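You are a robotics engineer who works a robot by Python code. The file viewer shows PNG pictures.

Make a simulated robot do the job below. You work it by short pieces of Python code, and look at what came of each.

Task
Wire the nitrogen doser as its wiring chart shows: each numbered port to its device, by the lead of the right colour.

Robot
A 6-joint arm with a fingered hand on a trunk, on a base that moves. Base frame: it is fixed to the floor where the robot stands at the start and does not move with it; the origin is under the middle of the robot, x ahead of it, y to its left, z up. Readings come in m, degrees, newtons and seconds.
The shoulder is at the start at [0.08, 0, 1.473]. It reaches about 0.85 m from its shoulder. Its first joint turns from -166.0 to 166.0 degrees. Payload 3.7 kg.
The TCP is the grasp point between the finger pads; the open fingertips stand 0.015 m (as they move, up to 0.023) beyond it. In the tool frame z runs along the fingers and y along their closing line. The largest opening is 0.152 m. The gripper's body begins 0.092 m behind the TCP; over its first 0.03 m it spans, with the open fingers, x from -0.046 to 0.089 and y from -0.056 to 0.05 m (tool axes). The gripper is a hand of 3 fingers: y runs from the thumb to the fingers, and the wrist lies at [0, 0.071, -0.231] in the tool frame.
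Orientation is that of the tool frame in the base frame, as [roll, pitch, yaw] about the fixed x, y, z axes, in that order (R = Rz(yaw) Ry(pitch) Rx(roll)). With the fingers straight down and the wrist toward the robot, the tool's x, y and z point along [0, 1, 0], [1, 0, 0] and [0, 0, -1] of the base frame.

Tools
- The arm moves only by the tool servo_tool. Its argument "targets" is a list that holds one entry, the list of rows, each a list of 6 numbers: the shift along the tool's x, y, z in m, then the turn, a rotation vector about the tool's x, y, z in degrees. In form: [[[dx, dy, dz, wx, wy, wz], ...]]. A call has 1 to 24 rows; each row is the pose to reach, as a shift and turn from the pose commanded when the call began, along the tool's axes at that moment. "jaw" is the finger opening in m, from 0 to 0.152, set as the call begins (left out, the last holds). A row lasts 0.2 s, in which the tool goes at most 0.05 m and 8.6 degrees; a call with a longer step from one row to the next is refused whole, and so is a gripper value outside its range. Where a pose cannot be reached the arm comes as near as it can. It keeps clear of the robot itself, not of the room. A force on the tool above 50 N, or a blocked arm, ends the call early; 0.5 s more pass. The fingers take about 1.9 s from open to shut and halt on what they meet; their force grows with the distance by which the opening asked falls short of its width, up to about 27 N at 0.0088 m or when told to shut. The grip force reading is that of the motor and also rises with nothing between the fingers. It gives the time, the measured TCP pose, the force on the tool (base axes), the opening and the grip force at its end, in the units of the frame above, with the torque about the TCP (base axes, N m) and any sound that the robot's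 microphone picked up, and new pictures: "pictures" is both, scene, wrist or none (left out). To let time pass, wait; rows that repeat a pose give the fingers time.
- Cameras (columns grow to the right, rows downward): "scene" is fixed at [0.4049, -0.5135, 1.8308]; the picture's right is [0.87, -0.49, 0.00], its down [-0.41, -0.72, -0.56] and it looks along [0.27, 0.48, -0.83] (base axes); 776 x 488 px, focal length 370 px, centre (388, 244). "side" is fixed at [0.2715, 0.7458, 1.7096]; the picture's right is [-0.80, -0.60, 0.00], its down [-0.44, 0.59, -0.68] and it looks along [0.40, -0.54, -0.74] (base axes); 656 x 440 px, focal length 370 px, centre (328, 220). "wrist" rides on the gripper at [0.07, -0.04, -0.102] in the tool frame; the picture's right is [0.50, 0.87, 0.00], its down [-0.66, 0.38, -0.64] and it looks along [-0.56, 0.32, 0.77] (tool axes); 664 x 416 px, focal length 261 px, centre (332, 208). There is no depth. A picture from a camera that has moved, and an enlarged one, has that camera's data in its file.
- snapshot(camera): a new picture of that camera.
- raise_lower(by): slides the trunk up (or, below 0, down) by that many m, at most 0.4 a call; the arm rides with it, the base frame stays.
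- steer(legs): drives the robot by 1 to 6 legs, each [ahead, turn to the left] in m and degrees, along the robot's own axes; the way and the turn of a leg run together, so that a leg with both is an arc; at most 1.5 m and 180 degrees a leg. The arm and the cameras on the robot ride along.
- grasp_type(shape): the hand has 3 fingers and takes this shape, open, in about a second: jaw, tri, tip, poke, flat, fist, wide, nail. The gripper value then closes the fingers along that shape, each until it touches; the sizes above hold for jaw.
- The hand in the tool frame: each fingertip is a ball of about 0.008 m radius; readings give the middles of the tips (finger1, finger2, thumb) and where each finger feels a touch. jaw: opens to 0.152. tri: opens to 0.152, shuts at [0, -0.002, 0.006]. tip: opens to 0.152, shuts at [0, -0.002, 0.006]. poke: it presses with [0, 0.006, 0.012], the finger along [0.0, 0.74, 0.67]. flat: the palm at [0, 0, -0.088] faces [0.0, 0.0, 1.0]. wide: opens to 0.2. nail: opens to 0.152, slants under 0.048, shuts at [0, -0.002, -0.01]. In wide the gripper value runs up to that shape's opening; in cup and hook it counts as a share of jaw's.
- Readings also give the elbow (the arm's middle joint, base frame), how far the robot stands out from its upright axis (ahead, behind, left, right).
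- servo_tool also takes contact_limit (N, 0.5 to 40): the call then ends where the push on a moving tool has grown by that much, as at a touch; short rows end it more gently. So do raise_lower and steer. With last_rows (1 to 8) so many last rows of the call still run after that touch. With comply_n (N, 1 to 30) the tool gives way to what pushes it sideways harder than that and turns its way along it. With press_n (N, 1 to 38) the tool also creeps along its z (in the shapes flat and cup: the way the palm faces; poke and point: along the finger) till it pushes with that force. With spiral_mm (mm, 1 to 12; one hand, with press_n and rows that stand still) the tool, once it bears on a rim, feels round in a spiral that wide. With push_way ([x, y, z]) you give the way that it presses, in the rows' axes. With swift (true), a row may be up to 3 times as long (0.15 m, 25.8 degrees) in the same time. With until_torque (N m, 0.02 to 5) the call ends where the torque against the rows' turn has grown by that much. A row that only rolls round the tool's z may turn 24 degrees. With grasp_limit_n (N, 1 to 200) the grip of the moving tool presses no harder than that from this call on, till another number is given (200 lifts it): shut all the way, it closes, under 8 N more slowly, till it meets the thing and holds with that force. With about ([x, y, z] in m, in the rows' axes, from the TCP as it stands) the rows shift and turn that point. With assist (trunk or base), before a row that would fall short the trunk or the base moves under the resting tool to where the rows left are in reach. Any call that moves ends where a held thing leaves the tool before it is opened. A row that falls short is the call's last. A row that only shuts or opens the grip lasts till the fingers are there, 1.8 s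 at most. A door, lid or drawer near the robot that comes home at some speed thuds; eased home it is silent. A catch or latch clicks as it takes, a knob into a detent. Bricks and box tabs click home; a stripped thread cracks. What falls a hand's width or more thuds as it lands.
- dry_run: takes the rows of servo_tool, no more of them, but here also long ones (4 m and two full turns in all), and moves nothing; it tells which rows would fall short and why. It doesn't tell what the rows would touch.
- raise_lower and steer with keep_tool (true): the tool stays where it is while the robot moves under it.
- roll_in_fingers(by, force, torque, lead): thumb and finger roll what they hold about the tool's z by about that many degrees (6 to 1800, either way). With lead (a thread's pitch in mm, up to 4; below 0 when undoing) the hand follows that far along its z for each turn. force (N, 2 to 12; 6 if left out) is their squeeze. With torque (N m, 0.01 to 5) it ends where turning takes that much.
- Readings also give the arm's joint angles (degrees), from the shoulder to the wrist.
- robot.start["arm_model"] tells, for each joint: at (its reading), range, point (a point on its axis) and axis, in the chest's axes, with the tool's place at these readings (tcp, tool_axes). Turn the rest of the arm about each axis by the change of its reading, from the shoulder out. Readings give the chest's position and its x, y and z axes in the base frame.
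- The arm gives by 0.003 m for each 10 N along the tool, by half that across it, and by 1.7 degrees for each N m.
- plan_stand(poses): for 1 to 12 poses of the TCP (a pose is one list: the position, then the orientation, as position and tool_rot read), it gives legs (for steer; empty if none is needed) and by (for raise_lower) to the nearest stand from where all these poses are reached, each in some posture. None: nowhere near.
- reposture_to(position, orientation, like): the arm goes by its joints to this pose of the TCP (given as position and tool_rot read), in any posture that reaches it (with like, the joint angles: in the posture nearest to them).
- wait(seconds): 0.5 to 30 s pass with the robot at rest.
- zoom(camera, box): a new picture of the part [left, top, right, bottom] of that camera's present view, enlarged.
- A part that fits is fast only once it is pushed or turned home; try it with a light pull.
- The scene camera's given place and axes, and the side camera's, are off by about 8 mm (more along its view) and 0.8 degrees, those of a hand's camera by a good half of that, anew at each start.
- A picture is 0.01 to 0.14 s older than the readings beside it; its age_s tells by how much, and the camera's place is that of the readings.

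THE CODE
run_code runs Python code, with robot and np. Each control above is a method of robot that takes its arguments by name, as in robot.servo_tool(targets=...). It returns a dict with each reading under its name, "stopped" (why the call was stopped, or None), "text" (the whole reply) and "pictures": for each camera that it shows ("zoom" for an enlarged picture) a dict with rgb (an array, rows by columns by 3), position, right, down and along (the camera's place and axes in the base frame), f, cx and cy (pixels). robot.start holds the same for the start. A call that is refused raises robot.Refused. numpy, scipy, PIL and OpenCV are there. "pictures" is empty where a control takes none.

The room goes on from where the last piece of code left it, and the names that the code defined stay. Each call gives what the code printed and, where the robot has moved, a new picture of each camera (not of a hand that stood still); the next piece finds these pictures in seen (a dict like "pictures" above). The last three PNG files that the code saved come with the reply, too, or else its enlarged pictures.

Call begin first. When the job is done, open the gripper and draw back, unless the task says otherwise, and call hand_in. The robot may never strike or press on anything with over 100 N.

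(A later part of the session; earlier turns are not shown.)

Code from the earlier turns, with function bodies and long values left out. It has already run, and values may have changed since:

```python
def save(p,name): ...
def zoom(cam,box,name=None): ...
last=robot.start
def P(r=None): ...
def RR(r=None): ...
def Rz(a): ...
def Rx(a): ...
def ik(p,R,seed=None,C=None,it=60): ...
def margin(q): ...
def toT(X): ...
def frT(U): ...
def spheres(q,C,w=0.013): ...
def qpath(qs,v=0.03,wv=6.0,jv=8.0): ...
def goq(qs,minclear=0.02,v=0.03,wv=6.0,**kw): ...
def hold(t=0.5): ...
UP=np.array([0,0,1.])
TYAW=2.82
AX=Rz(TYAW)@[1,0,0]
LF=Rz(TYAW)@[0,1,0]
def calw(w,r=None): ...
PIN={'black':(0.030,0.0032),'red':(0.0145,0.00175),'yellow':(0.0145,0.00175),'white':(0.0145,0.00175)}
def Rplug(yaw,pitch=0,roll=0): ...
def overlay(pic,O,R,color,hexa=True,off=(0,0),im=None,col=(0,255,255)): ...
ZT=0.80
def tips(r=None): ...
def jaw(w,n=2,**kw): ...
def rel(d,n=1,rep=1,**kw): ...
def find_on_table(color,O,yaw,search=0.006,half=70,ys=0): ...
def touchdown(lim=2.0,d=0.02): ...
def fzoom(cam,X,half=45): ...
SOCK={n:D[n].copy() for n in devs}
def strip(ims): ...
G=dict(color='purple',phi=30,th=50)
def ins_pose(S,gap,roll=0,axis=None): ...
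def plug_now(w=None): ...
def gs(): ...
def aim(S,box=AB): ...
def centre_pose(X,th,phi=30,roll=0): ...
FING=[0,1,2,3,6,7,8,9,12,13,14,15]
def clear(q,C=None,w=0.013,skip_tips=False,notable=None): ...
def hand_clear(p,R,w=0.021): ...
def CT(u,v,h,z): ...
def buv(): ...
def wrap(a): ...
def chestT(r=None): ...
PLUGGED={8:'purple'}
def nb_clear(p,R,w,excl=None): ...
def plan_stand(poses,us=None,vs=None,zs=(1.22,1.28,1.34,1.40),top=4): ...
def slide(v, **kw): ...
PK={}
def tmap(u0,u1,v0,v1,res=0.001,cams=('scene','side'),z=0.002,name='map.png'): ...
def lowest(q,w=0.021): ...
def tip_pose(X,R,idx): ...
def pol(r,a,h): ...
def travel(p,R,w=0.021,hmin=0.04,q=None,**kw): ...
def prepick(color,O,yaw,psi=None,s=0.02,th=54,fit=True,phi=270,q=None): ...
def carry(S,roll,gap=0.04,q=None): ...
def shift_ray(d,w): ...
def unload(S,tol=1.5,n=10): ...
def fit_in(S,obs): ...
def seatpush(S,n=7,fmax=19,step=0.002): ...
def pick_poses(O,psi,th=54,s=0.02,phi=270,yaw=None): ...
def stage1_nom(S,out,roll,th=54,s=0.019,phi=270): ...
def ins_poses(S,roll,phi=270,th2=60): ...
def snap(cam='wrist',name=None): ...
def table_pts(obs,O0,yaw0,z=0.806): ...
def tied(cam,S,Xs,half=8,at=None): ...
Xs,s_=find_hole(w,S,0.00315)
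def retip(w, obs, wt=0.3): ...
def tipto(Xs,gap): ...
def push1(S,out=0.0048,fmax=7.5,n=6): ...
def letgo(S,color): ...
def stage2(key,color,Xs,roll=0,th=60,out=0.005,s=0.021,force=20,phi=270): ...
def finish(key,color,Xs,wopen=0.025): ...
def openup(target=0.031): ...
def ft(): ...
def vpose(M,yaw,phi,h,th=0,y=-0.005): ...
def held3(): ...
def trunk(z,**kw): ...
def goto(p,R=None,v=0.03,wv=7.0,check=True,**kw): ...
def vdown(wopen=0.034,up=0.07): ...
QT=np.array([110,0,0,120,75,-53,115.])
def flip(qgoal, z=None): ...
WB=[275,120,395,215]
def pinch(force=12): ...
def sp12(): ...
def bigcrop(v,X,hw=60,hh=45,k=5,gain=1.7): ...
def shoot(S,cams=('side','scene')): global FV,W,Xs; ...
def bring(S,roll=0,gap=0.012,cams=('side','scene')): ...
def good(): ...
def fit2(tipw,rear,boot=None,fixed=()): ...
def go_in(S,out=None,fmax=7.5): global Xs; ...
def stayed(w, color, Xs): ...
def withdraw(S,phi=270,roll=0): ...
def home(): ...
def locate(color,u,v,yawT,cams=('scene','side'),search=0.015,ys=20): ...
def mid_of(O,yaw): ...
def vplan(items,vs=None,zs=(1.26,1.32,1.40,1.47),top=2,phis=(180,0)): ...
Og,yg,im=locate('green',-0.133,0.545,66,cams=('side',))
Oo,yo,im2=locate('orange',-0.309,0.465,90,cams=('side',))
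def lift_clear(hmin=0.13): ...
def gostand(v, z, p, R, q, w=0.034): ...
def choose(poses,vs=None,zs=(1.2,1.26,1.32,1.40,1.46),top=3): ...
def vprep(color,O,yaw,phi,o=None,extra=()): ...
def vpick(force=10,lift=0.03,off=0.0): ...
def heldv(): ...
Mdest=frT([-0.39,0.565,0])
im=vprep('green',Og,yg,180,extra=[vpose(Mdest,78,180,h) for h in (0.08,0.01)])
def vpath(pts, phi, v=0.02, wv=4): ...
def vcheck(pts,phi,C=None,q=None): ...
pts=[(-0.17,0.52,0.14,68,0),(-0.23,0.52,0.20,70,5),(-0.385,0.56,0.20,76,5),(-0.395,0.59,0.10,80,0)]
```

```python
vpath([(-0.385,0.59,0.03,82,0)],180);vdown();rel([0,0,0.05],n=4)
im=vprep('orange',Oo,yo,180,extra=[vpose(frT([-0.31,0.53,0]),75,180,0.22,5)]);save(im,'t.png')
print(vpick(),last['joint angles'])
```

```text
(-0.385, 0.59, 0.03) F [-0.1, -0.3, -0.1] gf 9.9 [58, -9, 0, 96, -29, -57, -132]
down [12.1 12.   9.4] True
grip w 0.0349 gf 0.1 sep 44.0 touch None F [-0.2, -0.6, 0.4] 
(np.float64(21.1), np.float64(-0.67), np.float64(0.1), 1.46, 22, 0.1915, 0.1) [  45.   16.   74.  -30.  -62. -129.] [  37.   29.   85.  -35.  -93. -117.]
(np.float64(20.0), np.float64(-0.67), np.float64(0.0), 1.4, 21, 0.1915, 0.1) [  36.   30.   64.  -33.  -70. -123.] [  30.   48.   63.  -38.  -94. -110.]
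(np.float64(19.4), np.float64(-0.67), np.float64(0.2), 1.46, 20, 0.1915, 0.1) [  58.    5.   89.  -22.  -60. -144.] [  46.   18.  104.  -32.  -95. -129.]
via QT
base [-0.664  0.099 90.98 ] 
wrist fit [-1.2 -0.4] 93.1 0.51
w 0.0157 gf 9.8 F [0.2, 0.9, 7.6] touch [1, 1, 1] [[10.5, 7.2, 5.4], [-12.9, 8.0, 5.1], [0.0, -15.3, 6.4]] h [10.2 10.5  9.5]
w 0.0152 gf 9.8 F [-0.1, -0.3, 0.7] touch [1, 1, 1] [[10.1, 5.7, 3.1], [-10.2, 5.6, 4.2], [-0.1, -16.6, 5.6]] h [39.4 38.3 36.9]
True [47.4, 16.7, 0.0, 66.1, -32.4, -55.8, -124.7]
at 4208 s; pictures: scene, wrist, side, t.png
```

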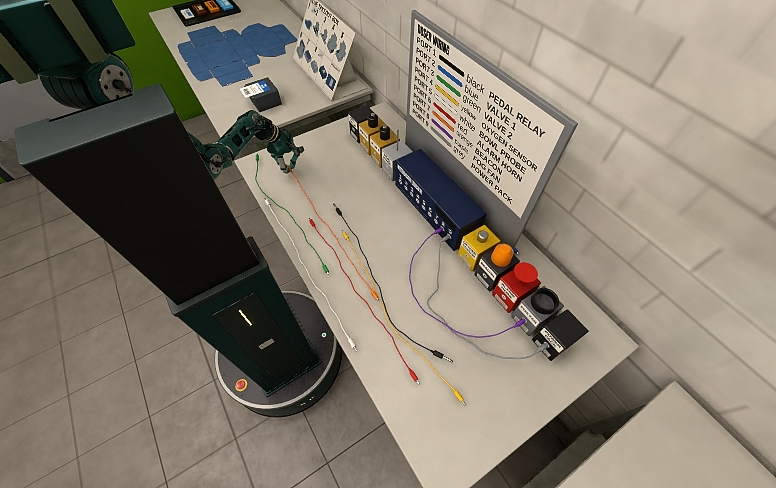

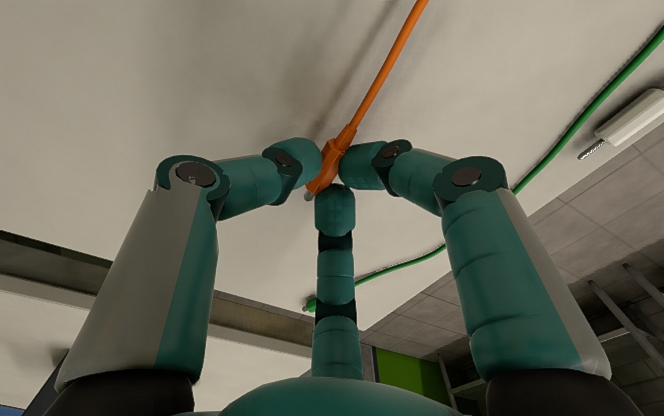

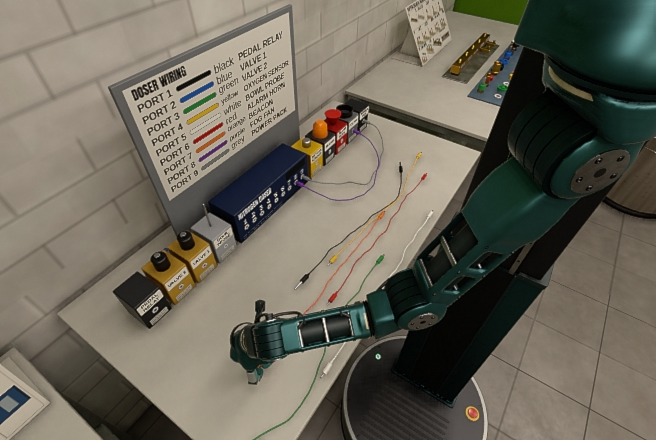

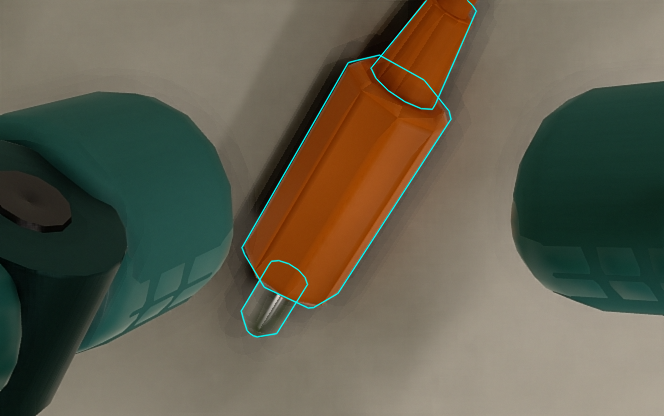

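```python
pts=[(-0.315,0.53,0.08,85,0),(-0.315,0.59,0.14,80,5)]
vcheck(pts,180);print(vpath(pts,180,v=0.012))
tmap(-0.47,-0.15,-0.30,0.45,0.0007)
```

```text
(-0.315, 0.53, 0.08) [38, 28, 0, 58, -36, -66, -113] err 0.0000 margin 49 (0.1545, 'tableL')
(-0.315, 0.59, 0.14) [35, 34, 0, 59, -36, -74, -108] err 0.0000 margin 41 (0.1793, 'tableL')
(-0.315, 0.53, 0.08) F [0.0, -1.0, -0.9] gf 9.8 [39, 28, 0, 57, -36, -66, -113]
(-0.315, 0.59, 0.14) F [0.3, 0.4, -0.8] gf 9.9 [35, 34, 0, 60, -36, -74, -108]
True
at 4212 s; pictures: scene, wrist, side, map.png
```

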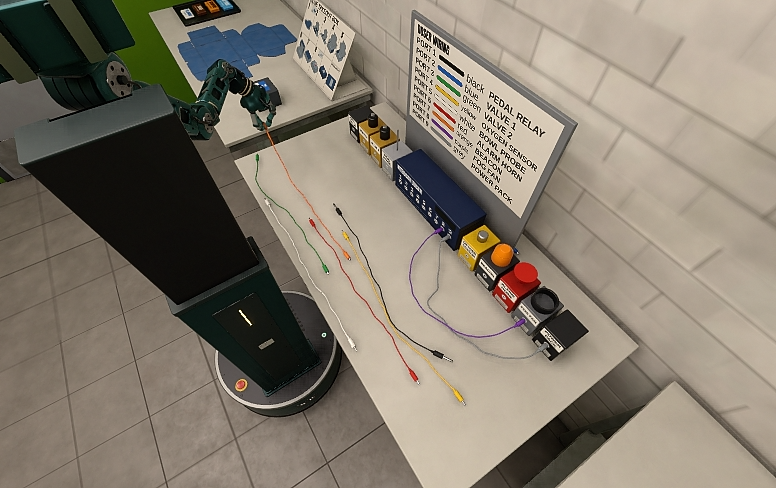

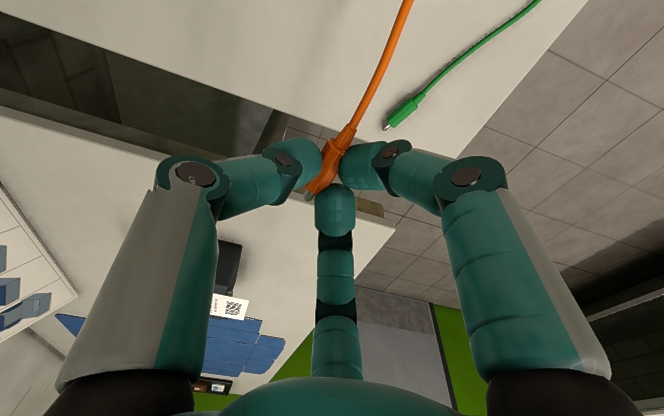

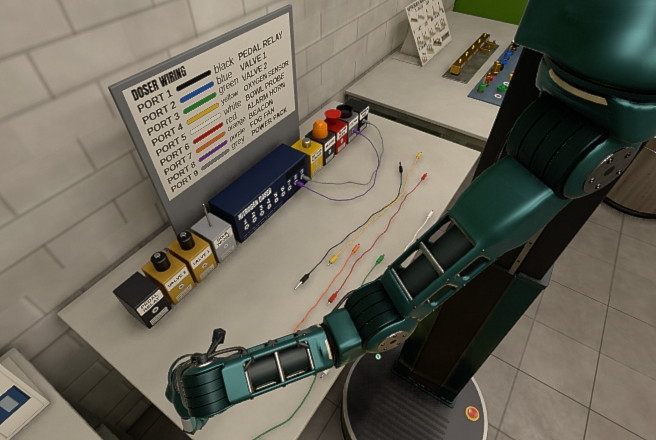

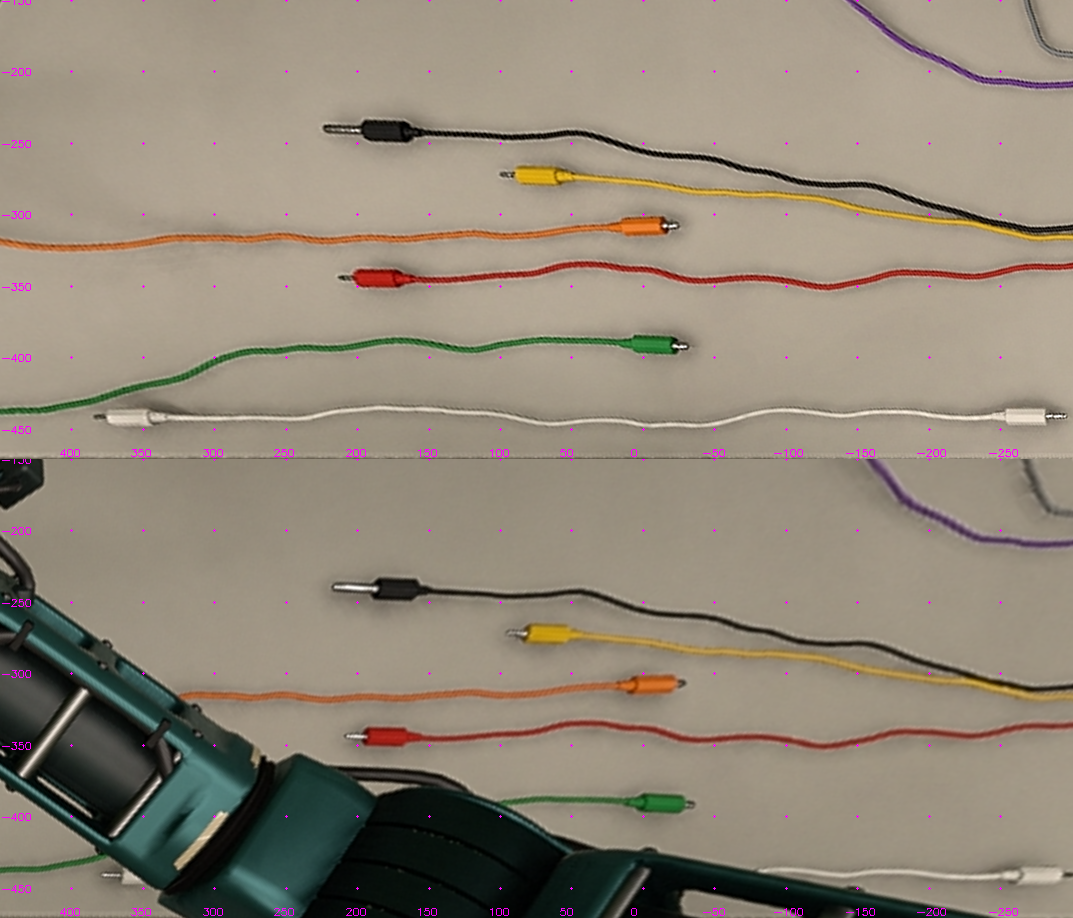

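```python
S=SOCK[7];Md=frT([-0.085,-0.03,0])
o_d=choose([vpose(Md,TYAW,180,h,15) for h in (0.06,0.012)])
o_i=choose(pick_poses(Md+AX*0.014+UP*0.006,TYAW)+ins_poses(S,-35),top=5)
vcheck([(-0.22,0.42,0.26,45,15),(-0.14,0.22,0.30,10,20),(-0.12,0.03,0.22,0,20)],180)
```

```text
(np.float64(30.0), np.float64(-0.664), np.float64(0.1), 1.26, 33, 0.127, 0.0368) [ 105.   47.   58.  -35.  -82. -101.] [105.  47.  49. -37. -74. -95.]
(np.float64(25.2), np.float64(-0.664), np.float64(-0.0), 1.32, 26, 0.127, 0.0368) [ 95.  42.  54. -39. -81. -88.] [ 95.  44.  41. -41. -72. -80.]
(np.float64(25.0), np.float64(-0.664), np.float64(0.1), 1.2, 25, 0.1258, 0.0368) [ 105.   50.   65.  -35.  -90. -107.] [ 105.   48.   60.  -35.  -83. -102.]
(np.float64(24.0), np.float64(-0.664), np.float64(0.1), 1.26, 24, 0.0417, 0.0004) [122.  19.  67. 103. -32.  77.] [119.  32.  44. 120. -40.  23.]
(np.float64(23.5), np.float64(-0.664), np.float64(-0.4), 1.2, 26, 0.0417, 0.0004) [ 51.  27.  67. -91. -40. -92.] [  56.   37.   49. -112.  -31. -104.]
(np.float64(22.3), np.float64(-0.664), np.float64(0.1), 1.2, 23, 0.0371, 0.0004) [122.  18.  82.  81. -31. 103.] [119.  29.  64. 100. -34.  48.]
(np.float64(18.8), np.float64(-0.664), np.float64(-0.3), 1.26, 20, 0.0417, 0.0004) [  62.   17.   70. -102.  -29.  -78.] [  67.   28.   53. -134.  -25.  -82.]
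(np.float64(18.4), np.float64(-0.664), np.float64(0.2), 1.2, 19, 0.0417, 0.0004) [133.  30.  62.  93. -42.  89.] [129.  45.  34. 112. -48.  31.]
(-0.22, 0.42, 0.26) [55, 28, 0, 96, -38, -99, -109] err 0.0000 margin 16 (0.242, 'valve2top')
(-0.14, 0.22, 0.3) [78, 33, 0, 95, -43, -105, -100] err 0.0000 margin 10 (0.2163, 'probetop')
(-0.12, 0.03, 0.22) [100, 32, 0, 77, -37, -84, -97] err 0.0000 margin 31 (0.153, 'doser')
at 4212 s; pictures: none, as the robot has not moved
```

```python
for rl in (0,-15,-25,-35,-45):
    a=stage1_nom(S,0.0045,rl);b=centre_pose(S-AX*0.026,60,270,rl);c=centre_pose(S-AX*0.021,60,270,rl)
    print(rl,hand_clear(*a,0.008)[:2],nb_clear(*a,0.008),nb_clear(*a,0.0145),'|',nb_clear(*b,0.021),nb_clear(*c,0.012),nb_clear(*c,0.021),hand_clear(*c,0.021)[:2])
ok=vpath([(-0.22,0.42,0.25,45,15),(-0.14,0.22,0.28,10,20),(-0.12,0.03,0.26,0,20)],180)
if ok: trunk(1.26);ok=vpath([(-0.085,-0.03,0.035,0,15)],180,v=0.012)
```

```text
0 (0.0037, 'doser') (-1.4, 45.2, 1.6) (-2.9, 43.9, -0.3) | (-7.4, 32.3, 6.7) (-9.7, 33.9, 3.9) (-8.1, 32.3, 1.7) (0.0038, 'doser')
-15 (0.0037, 'doser') (6.1, 36.6, 1.6) (4.2, 35.8, -0.3) | (-6.3, 20.8, 6.7) (-5.2, 22.0, 3.9) (-6.5, 20.8, 1.7) (0.0038, 'doser')
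-25 (0.0037, 'doser') (9.8, 28.4, 1.6) (7.9, 27.4, -0.3) | (-2.3, 13.2, 6.7) (-0.6, 14.6, 3.9) (-3.6, 13.2, 1.7) (0.0038, 'doser')
-35 (0.0037, 'doser') (13.0, 20.5, 1.6) (11.4, 19.5, -0.3) | (1.4, 6.4, 6.7) (2.5, 7.9, 3.9) (0.3, 6.4, 1.7) (0.0037, 'doser')
-45 (0.0037, 'doser') (16.4, 13.2, 1.6) (14.6, 12.1, -0.3) | (4.5, 0.6, 6.7) (5.7, 2.2, 3.9) (3.1, 0.6, 1.7) (0.0038, 'doser')
(-0.22, 0.42, 0.25) F [0.2, 0.4, 0.1] gf 10.0 [55, 28, 0, 94, -38, -98, -107]
(-0.14, 0.22, 0.28) F [0.2, 0.0, 0.9] gf 10.2 [78, 32, 0, 92, -42, -102, -97]
(-0.12, 0.03, 0.26) F [0.1, 0.2, 0.2] gf 9.8 [100, 34, 0, 84, -37, -91, -101]
(-0.085, -0.03, 0.035) F [0.4, -1.2, -0.2] gf 9.4 [105, 46, 0, 54, -36, -77, -98]
at 4225 s; pictures: scene, wrist, side
```

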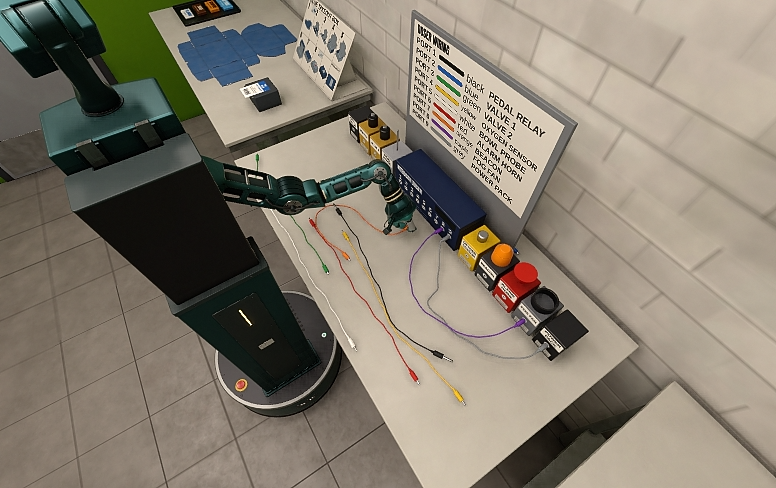

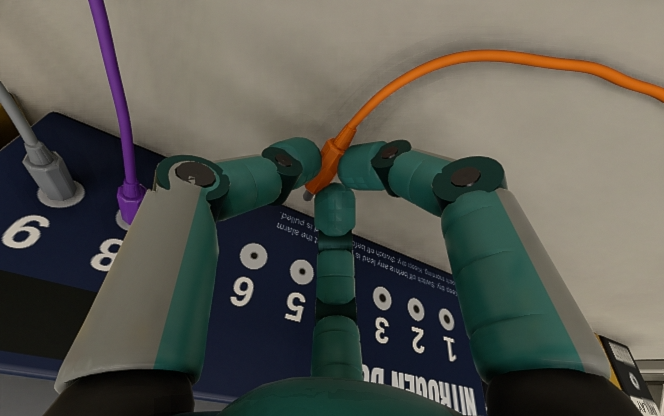

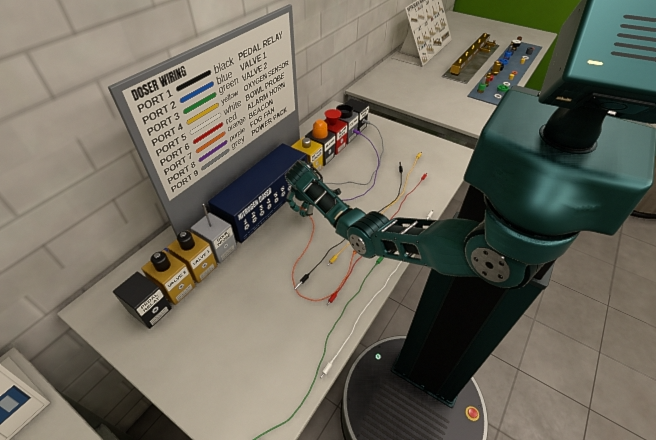

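```python
def vdown(color,wopen=0.032):
    yaw=np.degrees(np.arctan2(*((RR()[:,0]*(-1 if PK['phi']==180 else 1))[[1,0]])))
    h=tips()[:,2].min()-ZT
    if h>0.021: rel([0,0,-(h-0.019)],n=int(np.ceil((h-0.019)/0.008)))
    r=touchdown(1.5,0.013);print('down',((tips()[:,2]-ZT)*1000).round(1),r['stopped'] is not None)
    M=P()+RR()@np.array([0,-0.005,0.009]);M[2]=0.806
    rel([0,0,0.003],n=2,rep=3,jaw=wopen,grasp_limit_n=200);hold();gs()
    rel([0,0,0.02],n=4);hold()
    O,y,sc_,im=find_on_table(color,M+0.014*(Rz(yaw)@[1,0,0]),yaw,search=0.012,ys=30);print(color,toT(O).round(4),round(y,1),round(sc_,2))
    rel([0,0,0.07],n=4);return O,y,im
def sprep(color,O,yaw,S,roll,psi=None,o=None,s=0.02,vs=None):
    psi=TYAW+np.clip(wrap(yaw-TYAW),-90,90)-np.clip(wrap(yaw-TYAW),-7.5,7.5) if psi is None else psi
    poses=pick_poses(O,psi,yaw=yaw)[::-1]+ins_poses(S,roll)
    o=o or choose(poses,vs=vs,zs=(1.2,1.26,1.32))[0]
    if abs(last['gripper_width']-0.021)>0.0025: jaw(0.021,3,grasp_limit_n=200)
    gostand(o[2],o[3],*poses[0],o[7][0],w=0.021)
    im=prepick(color,O,yaw,psi=psi,s=s,q=np.array(last['joint angles']));print(last['joint angles']);return im
O,y,im=vdown('orange')
im2=sprep('orange',O,y,S,-35,vs=[buv()[1]]);save(strip([im,im2]),'t.png')
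```

```text
down [13.4 17.6 11.6] True
grip w 0.0324 gf 0.1 sep 41.1 touch None F [0.7, 0.2, -0.1] 
orange [-0.0733 -0.0594  0.006 ] -60.0 0.44
(np.float64(18.7), np.float64(-0.664), np.float64(0.1), 1.2, 19, 0.0417, 0.0004) [  95.   29.   78.  -82.  -52. -108.] [ 119.   29.   64.  -80.   34. -132.]
(np.float64(14.6), np.float64(-0.664), np.float64(0.1), 1.26, 15, 0.0417, 0.0004) [ 95.  28.  66. -92. -51. -92.] [ 119.   32.   44.  -60.   40. -157.]
wrist fit: moved(a,l) [1.2 1.9] yaw -58.5 score 0.36
[95.5, 27.9, 0.0, 68.6, -89.4, -50.5, -95.4]
at 4240 s; pictures: scene, wrist, side, t.png
```

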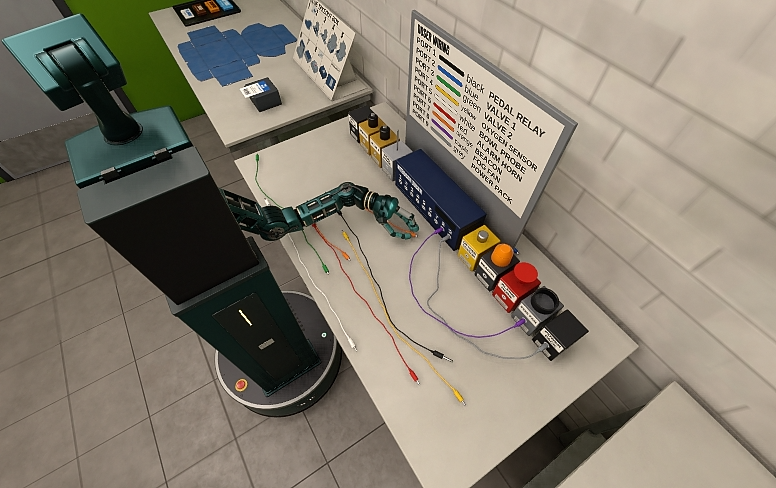

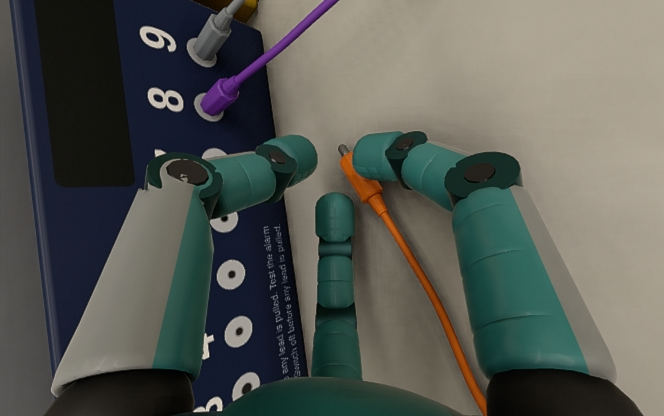

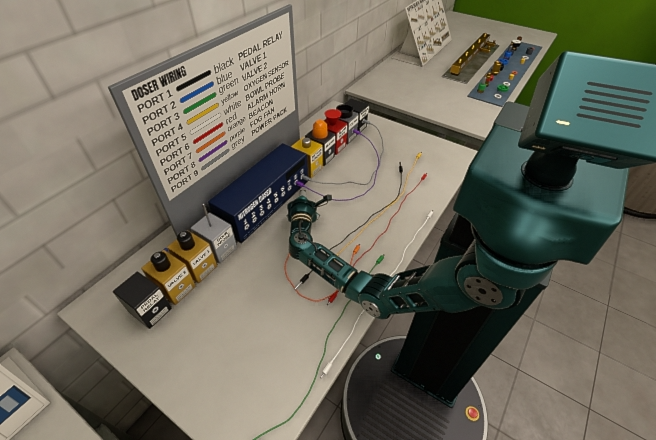

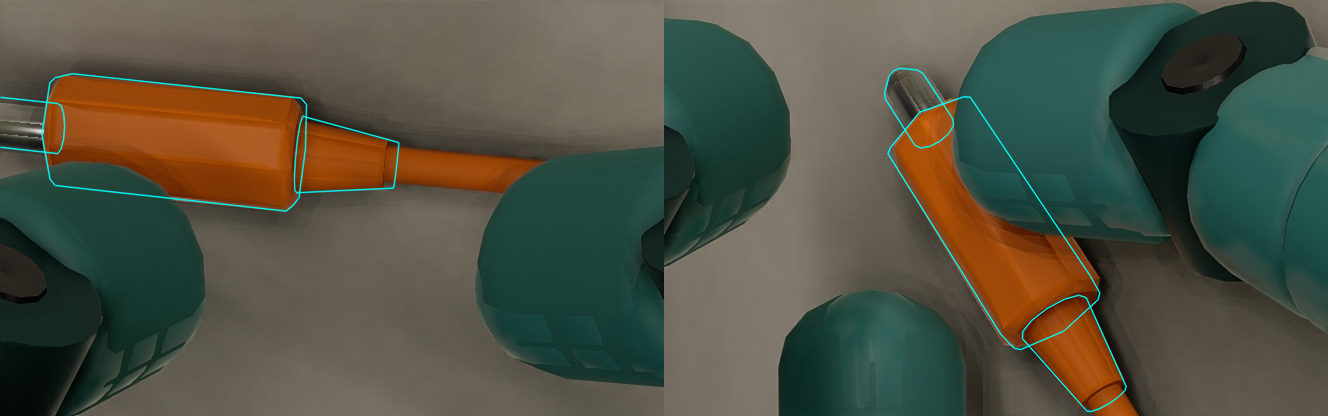

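```python
def bring(S,roll=0,gap=0.012,cams=('side','scene'),q=None,side=0.0):
    G['roll']=roll
    p,R=ins_pose(S+LF*side,gap+0.028,roll)
    q0=np.array(last['joint angles']);q1=ik(p,R,q0 if q is None else np.array(q,float))[0]
    if q is not None or np.abs(q1-q0).max()>35 or q1[5]*q0[5]<0:
        if tips()[:2,2].mean()<ZT+0.045: rel(UP*(ZT+0.05-tips()[:2,2].mean()),n=5)
        travel(p,R,w=0.012,hmin=0.02,q=q1,v=0.01,wv=2.5)
        if last['stopped'] and good(): travel(p,R,w=0.012,hmin=0.02,q=q1,v=0.01,wv=2.5)
    else: goto(p,R,v=0.01,wv=2.5)
    gs()
    if not good(): return False
    p,R=ins_pose(S,gap,roll);goto(p,R,v=0.007,wv=2.5,contact_limit=3);hold();gs();shoot(S,cams);return good()
if pinch(): print(bring(S,-18,cams=('side','scene'),q=[119,25,0,72,-90,32,-110],side=0.01),last['joint angles'])
```

```text
w 0.0072 gf 11.5 F [-1.1, 0.1, 7.3] touch [1, 1, 1] [[12.4, 6.5, 5.6], [-10.1, 5.5, 4.8], [0.4, -3.1, 2.7]] h [ 9.4 10.6 18.8]
w 0.0059 gf 8.6 F [0.6, -0.2, 0.1] touch [1, 1, 0] [[12.4, 6.5, 5.6], [-10.1, 5.5, 4.8], [0.4, -3.1, 2.7]] h [24.  25.2 33.4]
grip w 0.0063 gf 12.3 sep 21.2 touch [1, 1, 0] F [0.4, 0.5, 0.1] 
grip w 0.0063 gf 11.6 sep 21.2 touch [1, 1, 0] F [0.3, 0.4, 0.2] 
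wrist hole 0.96 [-0.   0.2 -0.7]
side hole score 0.98 [-0.   0.2 -0.3]
scene hole score 0.98 [ 0.  -0.2  0. ]
nominal tip px [[287.0, 121.0], [429.0, 272.0], [196.0, 270.0]]
True [120.3, 27.9, 0.0, 74.5, -103.0, 31.1, -91.1]
at 4262 s; pictures: scene, wrist, side, v0.png, v1.png, v2.png
```

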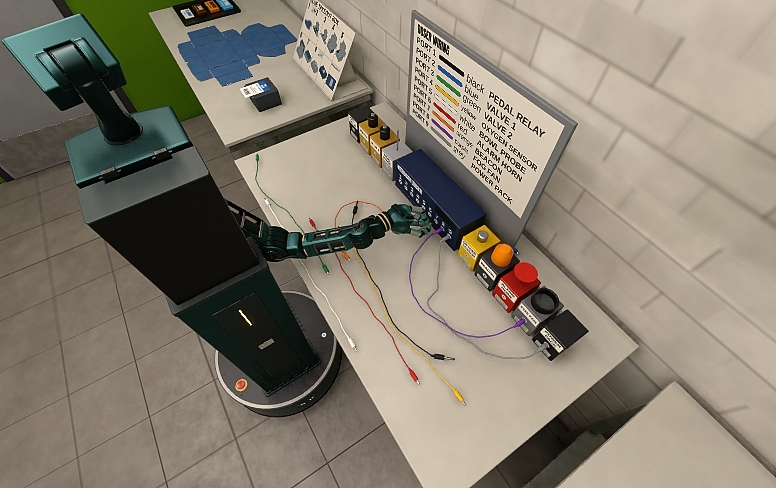

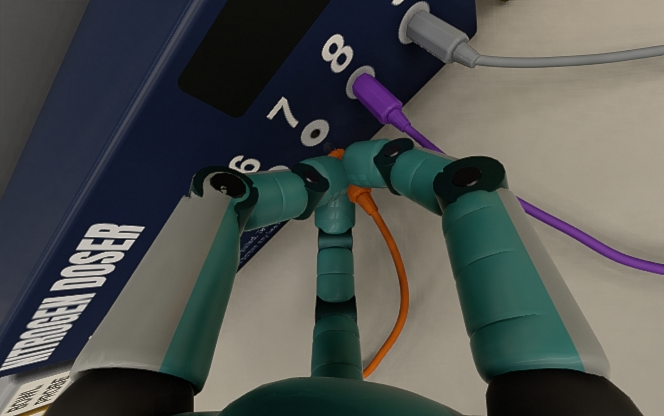

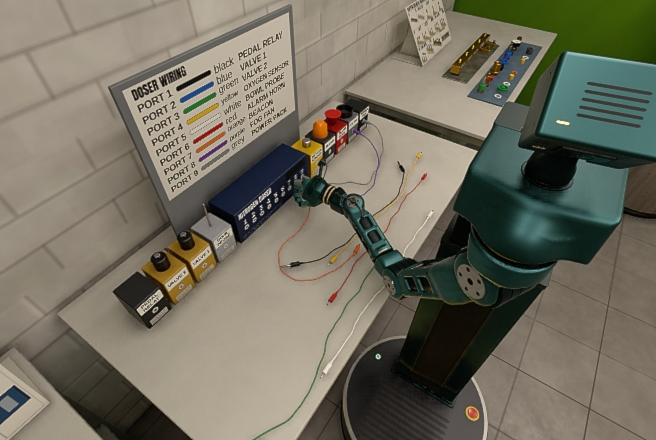

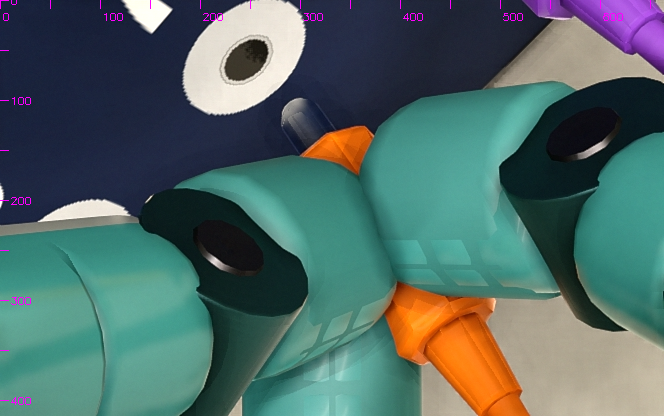

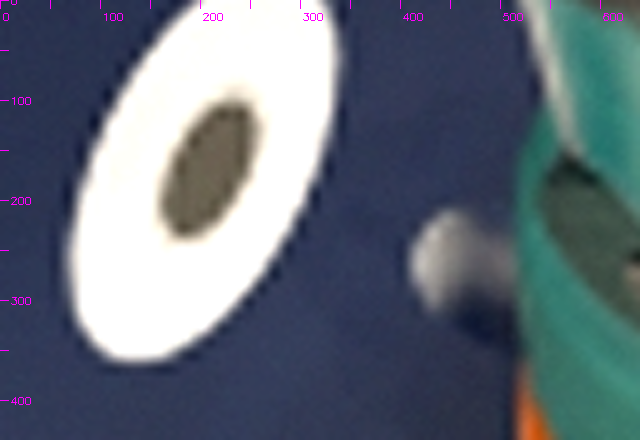

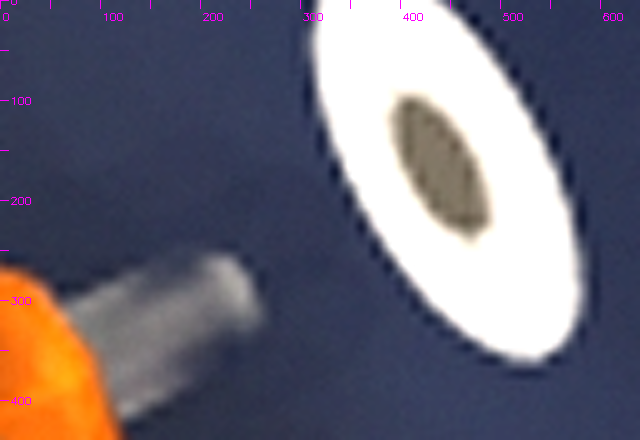

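```python
def go_in(S,out=None,fmax=7.5):
    global Xs
    Lp=PIN[G['color']][0];out=out or Lp-0.005
    goto(*ins_pose(Xs,0.006,G['roll']),v=0.004,wv=1.5);hold();gs()
    for k in range(2):
        e,g,s_,im0=aim(S)
        if s_<0.8: break
        O,R=plug_now();Xs=O+R[:,0]*Lp+e+g*AX
        if np.linalg.norm(e)<0.0005 or k==1: break
        rel(e,n=2,rep=2);hold()
    rel((e if s_>=0.8 else 0*e)+AX*(g-0.001),n=3,rep=1,contact_limit=3)
    push1(Xs,out=out,fmax=fmax,n=8)
    w=calw(zoom('wrist',WB));return [im0,overlay(w,*plug_now(w),G['color'])]
ov=fit2((290,106),(455,338),(498,402),fixed=[(0,420,256),(1,248,283)])
ims=go_in(S);save(strip([ov]+ims),'t.png')
```

```text
res [ 0.4  0.8 -1.7 -2.2  1.7  1.6  0.7 -1.  -0.8 -0.1 -1.   0.9 -1.2] yaw,pitch [0.1 1.8] lat,up,skew,s [  0.2   6.   -3.7 -20. ]
grip w 0.0064 gf 12.4 sep 21.2 touch [1, 1, 0] F [-0.5, -0.3, 0.2] 
aim: hole score 0.95 seen-nominal [-0.  -0.5 -0.3] gap 4.5 err(l,up) [ 0.79 -0.12] axis [2.6 0.1]
aim: hole score 0.96 seen-nominal [-0.   0.2 -0.4] gap 5.1 err(l,up) [0.18 0.45] axis [2.7 0.1]
front-to-face 9.5 F(a,l,u) [-0.  -0.3 -0.4] w 0.0063 11.6 {} 
front-to-face 8.4 F(a,l,u) [-1.9 -0.   0.3] w 0.0064 12.6 {} 
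front-to-face 7.1 F(a,l,u) [-3.7 -0.   1.3] w 0.0064 11.9 {} 
front-to-face 6.9 F(a,l,u) [-4.4 -0.7  0.2] w 0.0064 12.3 {} 
front-to-face 6.1 F(a,l,u) [-6.1  0.5  0.5] w 0.0064 12.2 {} 
front-to-face 4.8 F(a,l,u) [-7.9  0.5  1.4] w 0.0068 12.3 {} 
grip w 0.0068 gf 12.3 sep 21.2 touch [1, 1, 0] F [-7.9, 0.1, 1.4]
at 4273 s; pictures: scene, wrist, side, t.png
```

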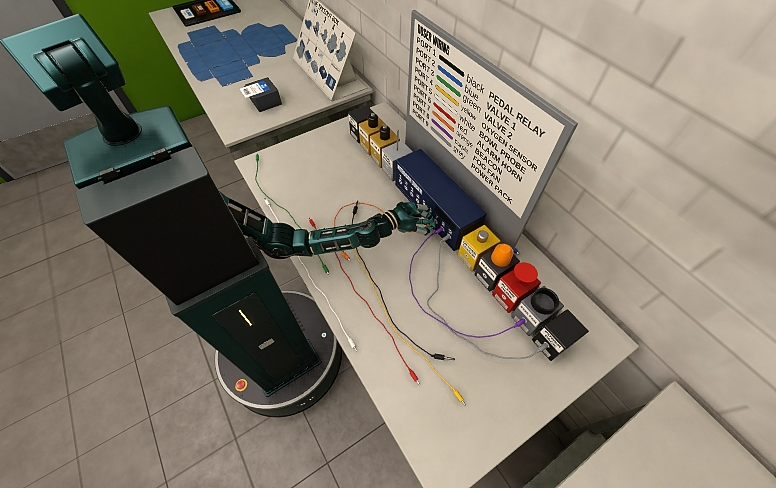

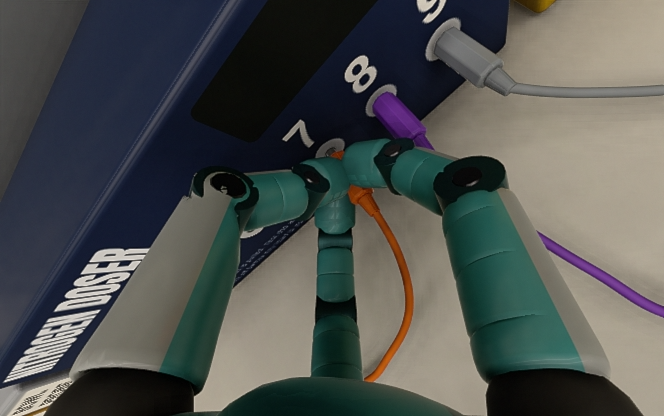

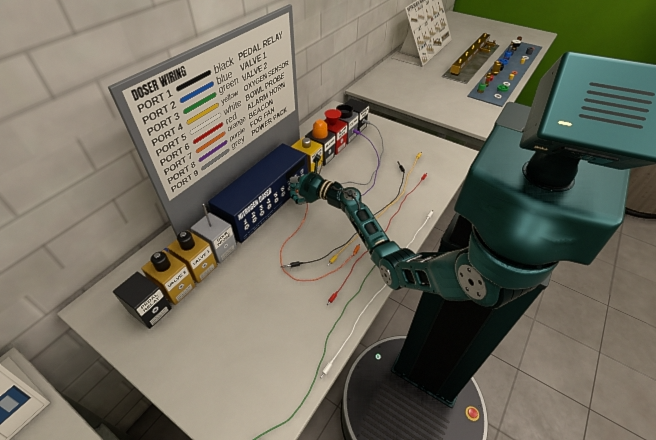

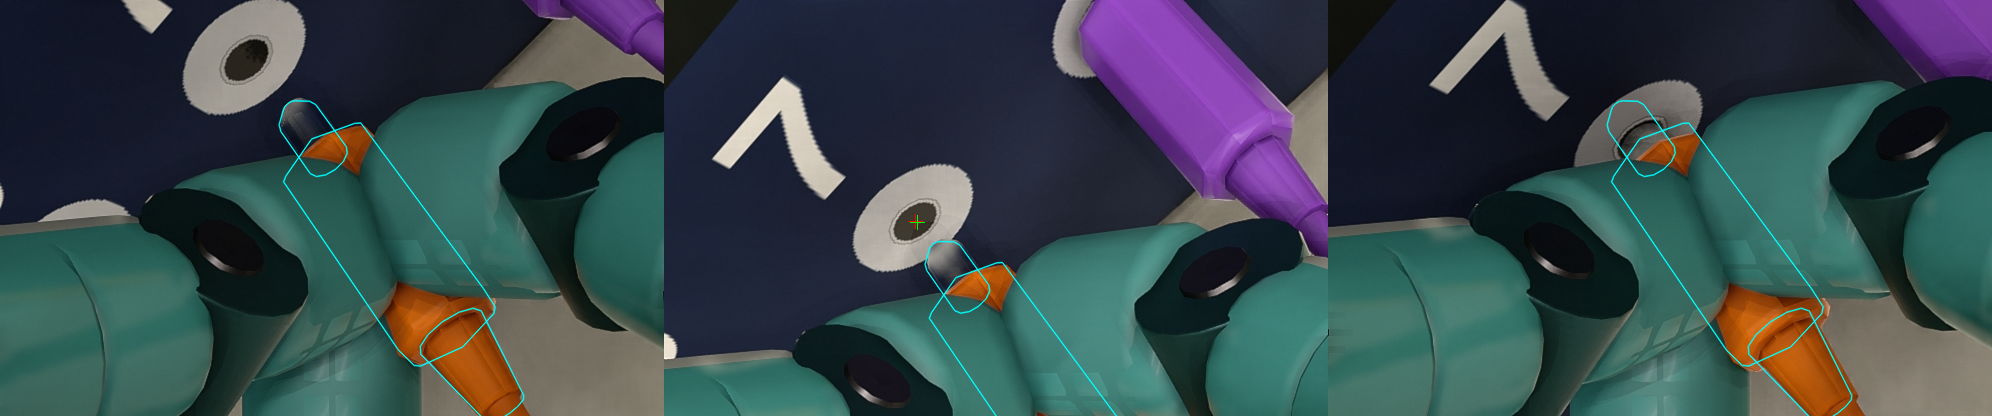

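```python
def seat(key,color,roll=0,maxout=None):
    Lp=PIN[color][0];maxout=maxout or Lp-0.002
    w=letgo(Xs,color);out,sc_=stayed(w,color,Xs);ims=[overlay(w,Xs-AX*out,Rplug(TYAW),color)];ok=False
    if sc_>0.15 and out<maxout:
        if abs(roll-G['roll'])>5:
            # roll about the plug's axis first, at the present height above it
            X=Xs-AX*0.03;D=Rz(TYAW)@Rx(roll-G['roll'])@Rz(-TYAW);goto(X+D@(P()-X),D@RR(),v=0.004,wv=3,contact_limit=3)
        ok=stage2(key,color,Xs,roll=roll,out=out)
        if ok: ims.append(finish(key,color,Xs))
    save(strip(ims),'t.png');return ok
ok=seat(7,'orange',-37);print(ok,last['joint angles'])
```

```text
grip w 0.0068 gf 12.3 sep 21.2 touch [1, 1, 0] F [-1.0, 0.0, 0.4] 
grip w 0.0143 gf 0.1 sep 26.7 touch None F [0.5, 0.0, 0.9] 
grip w 0.0141 gf 0.0 sep 27.8 touch None F [0.9, 0.6, 0.1] 
grip w 0.0182 gf 0.0 sep 32.1 touch None F [-0.2, -0.4, 0.3] 
out 7.5 score 0.21
False [120.9, 31.0, 0.0, 70.5, -102.5, 34.5, -91.1]
at 4278 s; pictures: scene, wrist, side, t.png
```

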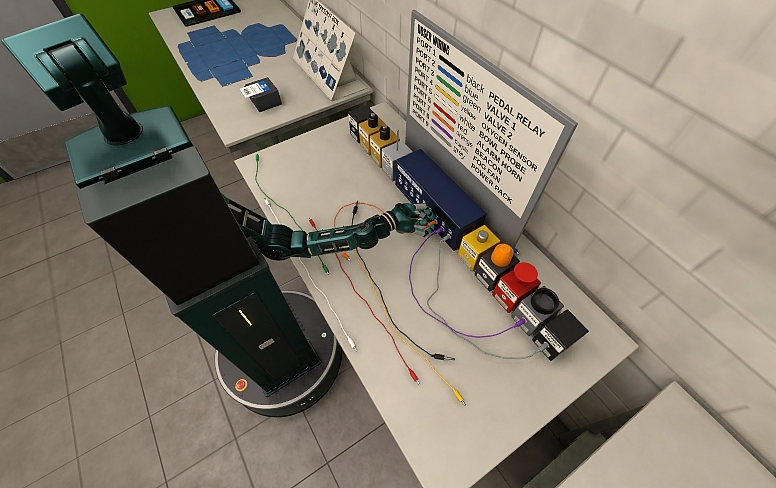

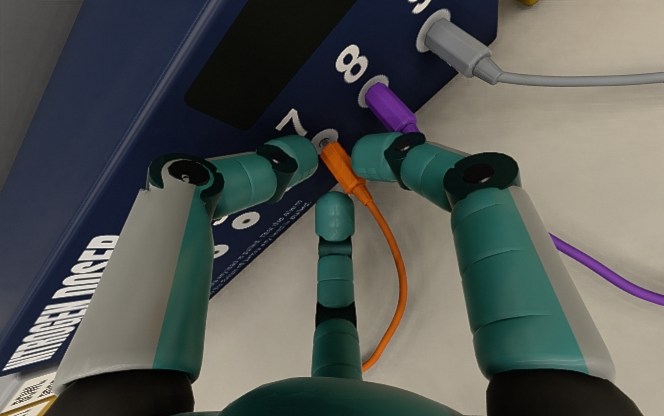

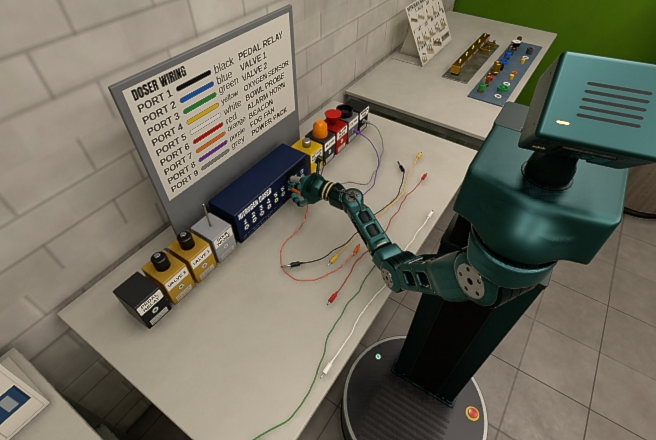

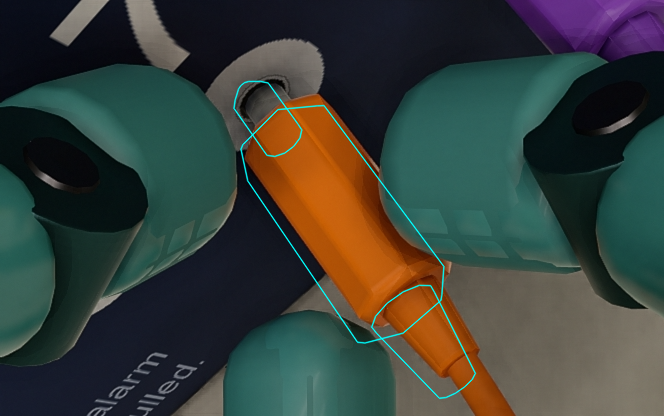

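```python
def seat2(key,color,roll,out):
    if abs(roll-G['roll'])>5:
        X=Xs-AX*0.03;D=Rz(TYAW)@Rx(roll-G['roll'])@Rz(-TYAW);goto(X+D@(P()-X),D@RR(),v=0.004,wv=3,contact_limit=3);G['roll']=roll
    ok=stage2(key,color,Xs,roll=roll,out=out)
    im=finish(key,color,Xs) if ok else calw(zoom('wrist',WB))['rgb']
    return ok,im
ok,im=seat2(7,'orange',-37,0.006);save(im,'t.png');print(ok,last['joint angles'])
```

```text
clear (0.009, 'doser', 12) (2.4, 5.5, 7.0)
grip w 0.0185 gf 0.0 sep 32.1 touch None F [-0.8, 0.8, 0.0] 
grip w 0.0076 gf 5.3 sep 23.6 touch [1, 1, 1] F [0.7, 2.0, 0.5] 
grip w 0.0079 gf 14.0 sep 23.1 touch [1, 1, 1] F [0.6, 1.5, 0.4] 
[[-30.4, -10.0, 3.5], [-30.5, 7.5, -11.5], [-23.6, 6.5, 8.1]]
[-27.4  -0.3  -0.3] F [-0.2  1.1  0. ] w 0.0081 13.4 [1, 1, 1] [] 
[-28.9   1.2   1.7] F [-6.2  1.6  0. ] w 0.0086 19.9 [1, 1, 1] [] 
[-26.5   1.    2.4] F [-9.1  2.6 -0.1] w 0.0086 20.5 [1, 1, 1] [] 
[-26.    0.8   2.4] F [-9.8  2.1 -0.1] w 0.0086 20.3 [1, 1, 1] [] 
[-24.    0.7   1.7] F [-8.9  2.9  0.9] w 0.0083 20.8 [1, 1, 1] ['heard: snap'] 
press [-21.2  -0.2   2.4] [-10.7   2.9   0.8] []
pull [-22.7   1.4   1.3] [3.9 2.2 0.7]
grip w 0.0254 gf 0.0 sep 35.8 touch None F [-0.1, 0.3, -0.6] 
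True [119.4, 29.0, 0.0, 64.0, -79.8, 35.0, -134.0]
at 4299 s; pictures: scene, wrist, side, t.png
```

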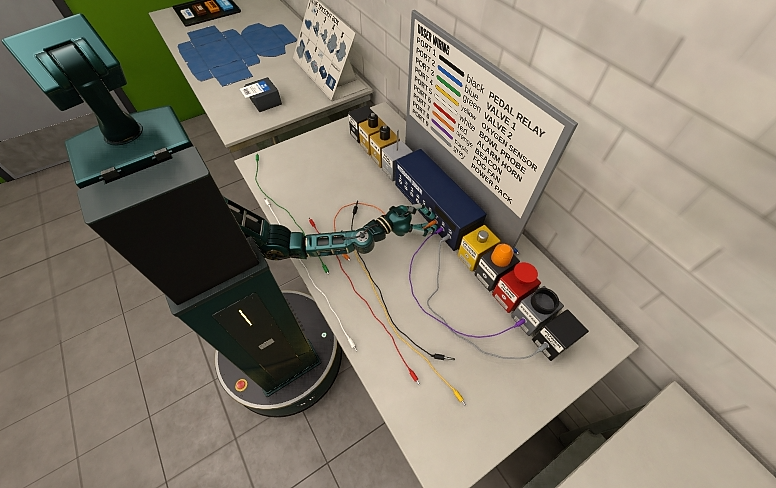

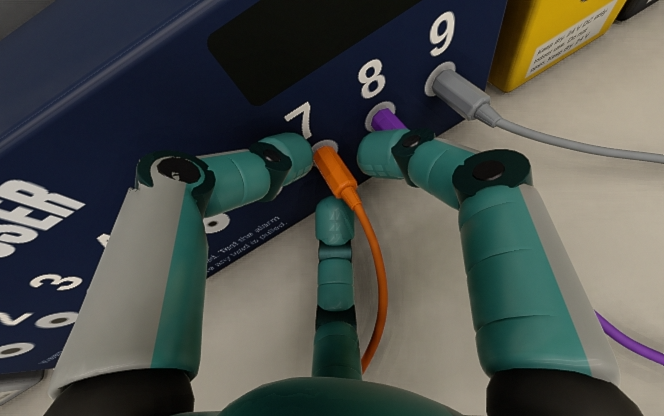

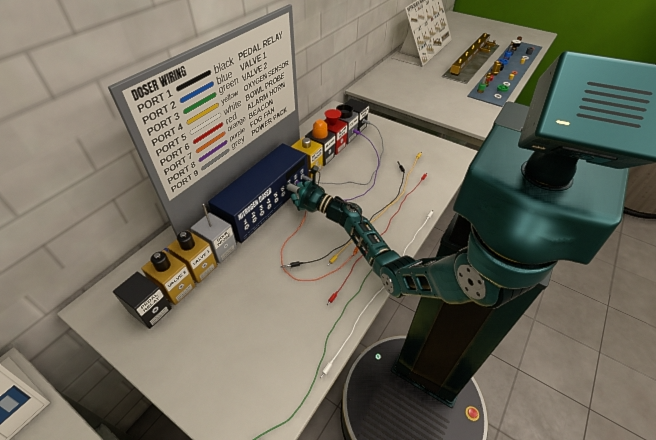

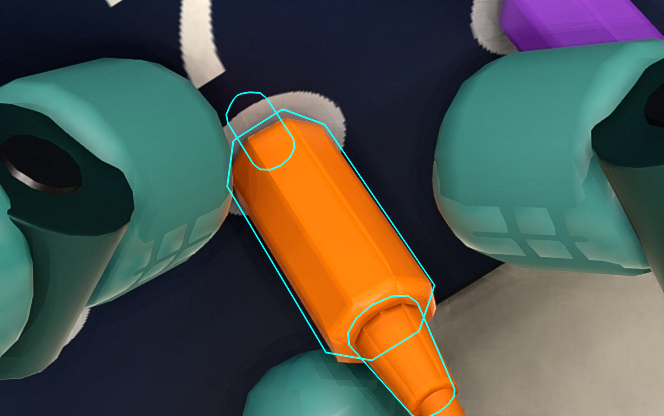

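```python
withdraw(Xs,270,-37)
rel(UP*0.06-AX*0.03,n=4)
def flushview(key,half=12):
    return strip([np.clip(overlay(v,SOCK[key],Rplug(TYAW),PLUGGED[key])*1.3,0,255).astype(np.uint8)[60:380,130:560] for v in (fzoom('side',SOCK[key]-AX*0.015,half),fzoom('scene',SOCK[key]-AX*0.015,half))])
q=np.array(last['joint angles']);print(q)
goq([np.array([100,15,0,105,-80,10,-110.])]);print(toT(P()))
save(flushview(7),'t.png');tmap(-0.47,0.0,-0.45,0.45,0.0008)
```

```text
grip w 0.0254 gf 0.0 sep 35.8 touch None F [0.1, 0.5, 0.5] 
F [0.2, -0.4, 0.1] None
[ 119.5   19.8    0.   102.2 -122.8   40.3  -83.2]
joint miss 4.400000000000006 t: 4306.1
position: [0.862, 0.2442, 1.0172]
tool_rot: [-98.1, -13.5, -93.0]
contact_force: [-0.9, 0.1, -0.1]
moment: [-0.02, -0.02, -0.01]
gripper_width: 0.0254
gripper_force: 0.2
shape: tri
fingertips: [[0.0185, 0.0111, 0.0052], [-0.0173, 0.011, 0.0055], [-0.0002, -0.021, 0.007]]
joint angles: [100
[-0.0661  0.1091  0.2172]
at 4306 s; pictures: scene, wrist, side, t.png, map.png
```

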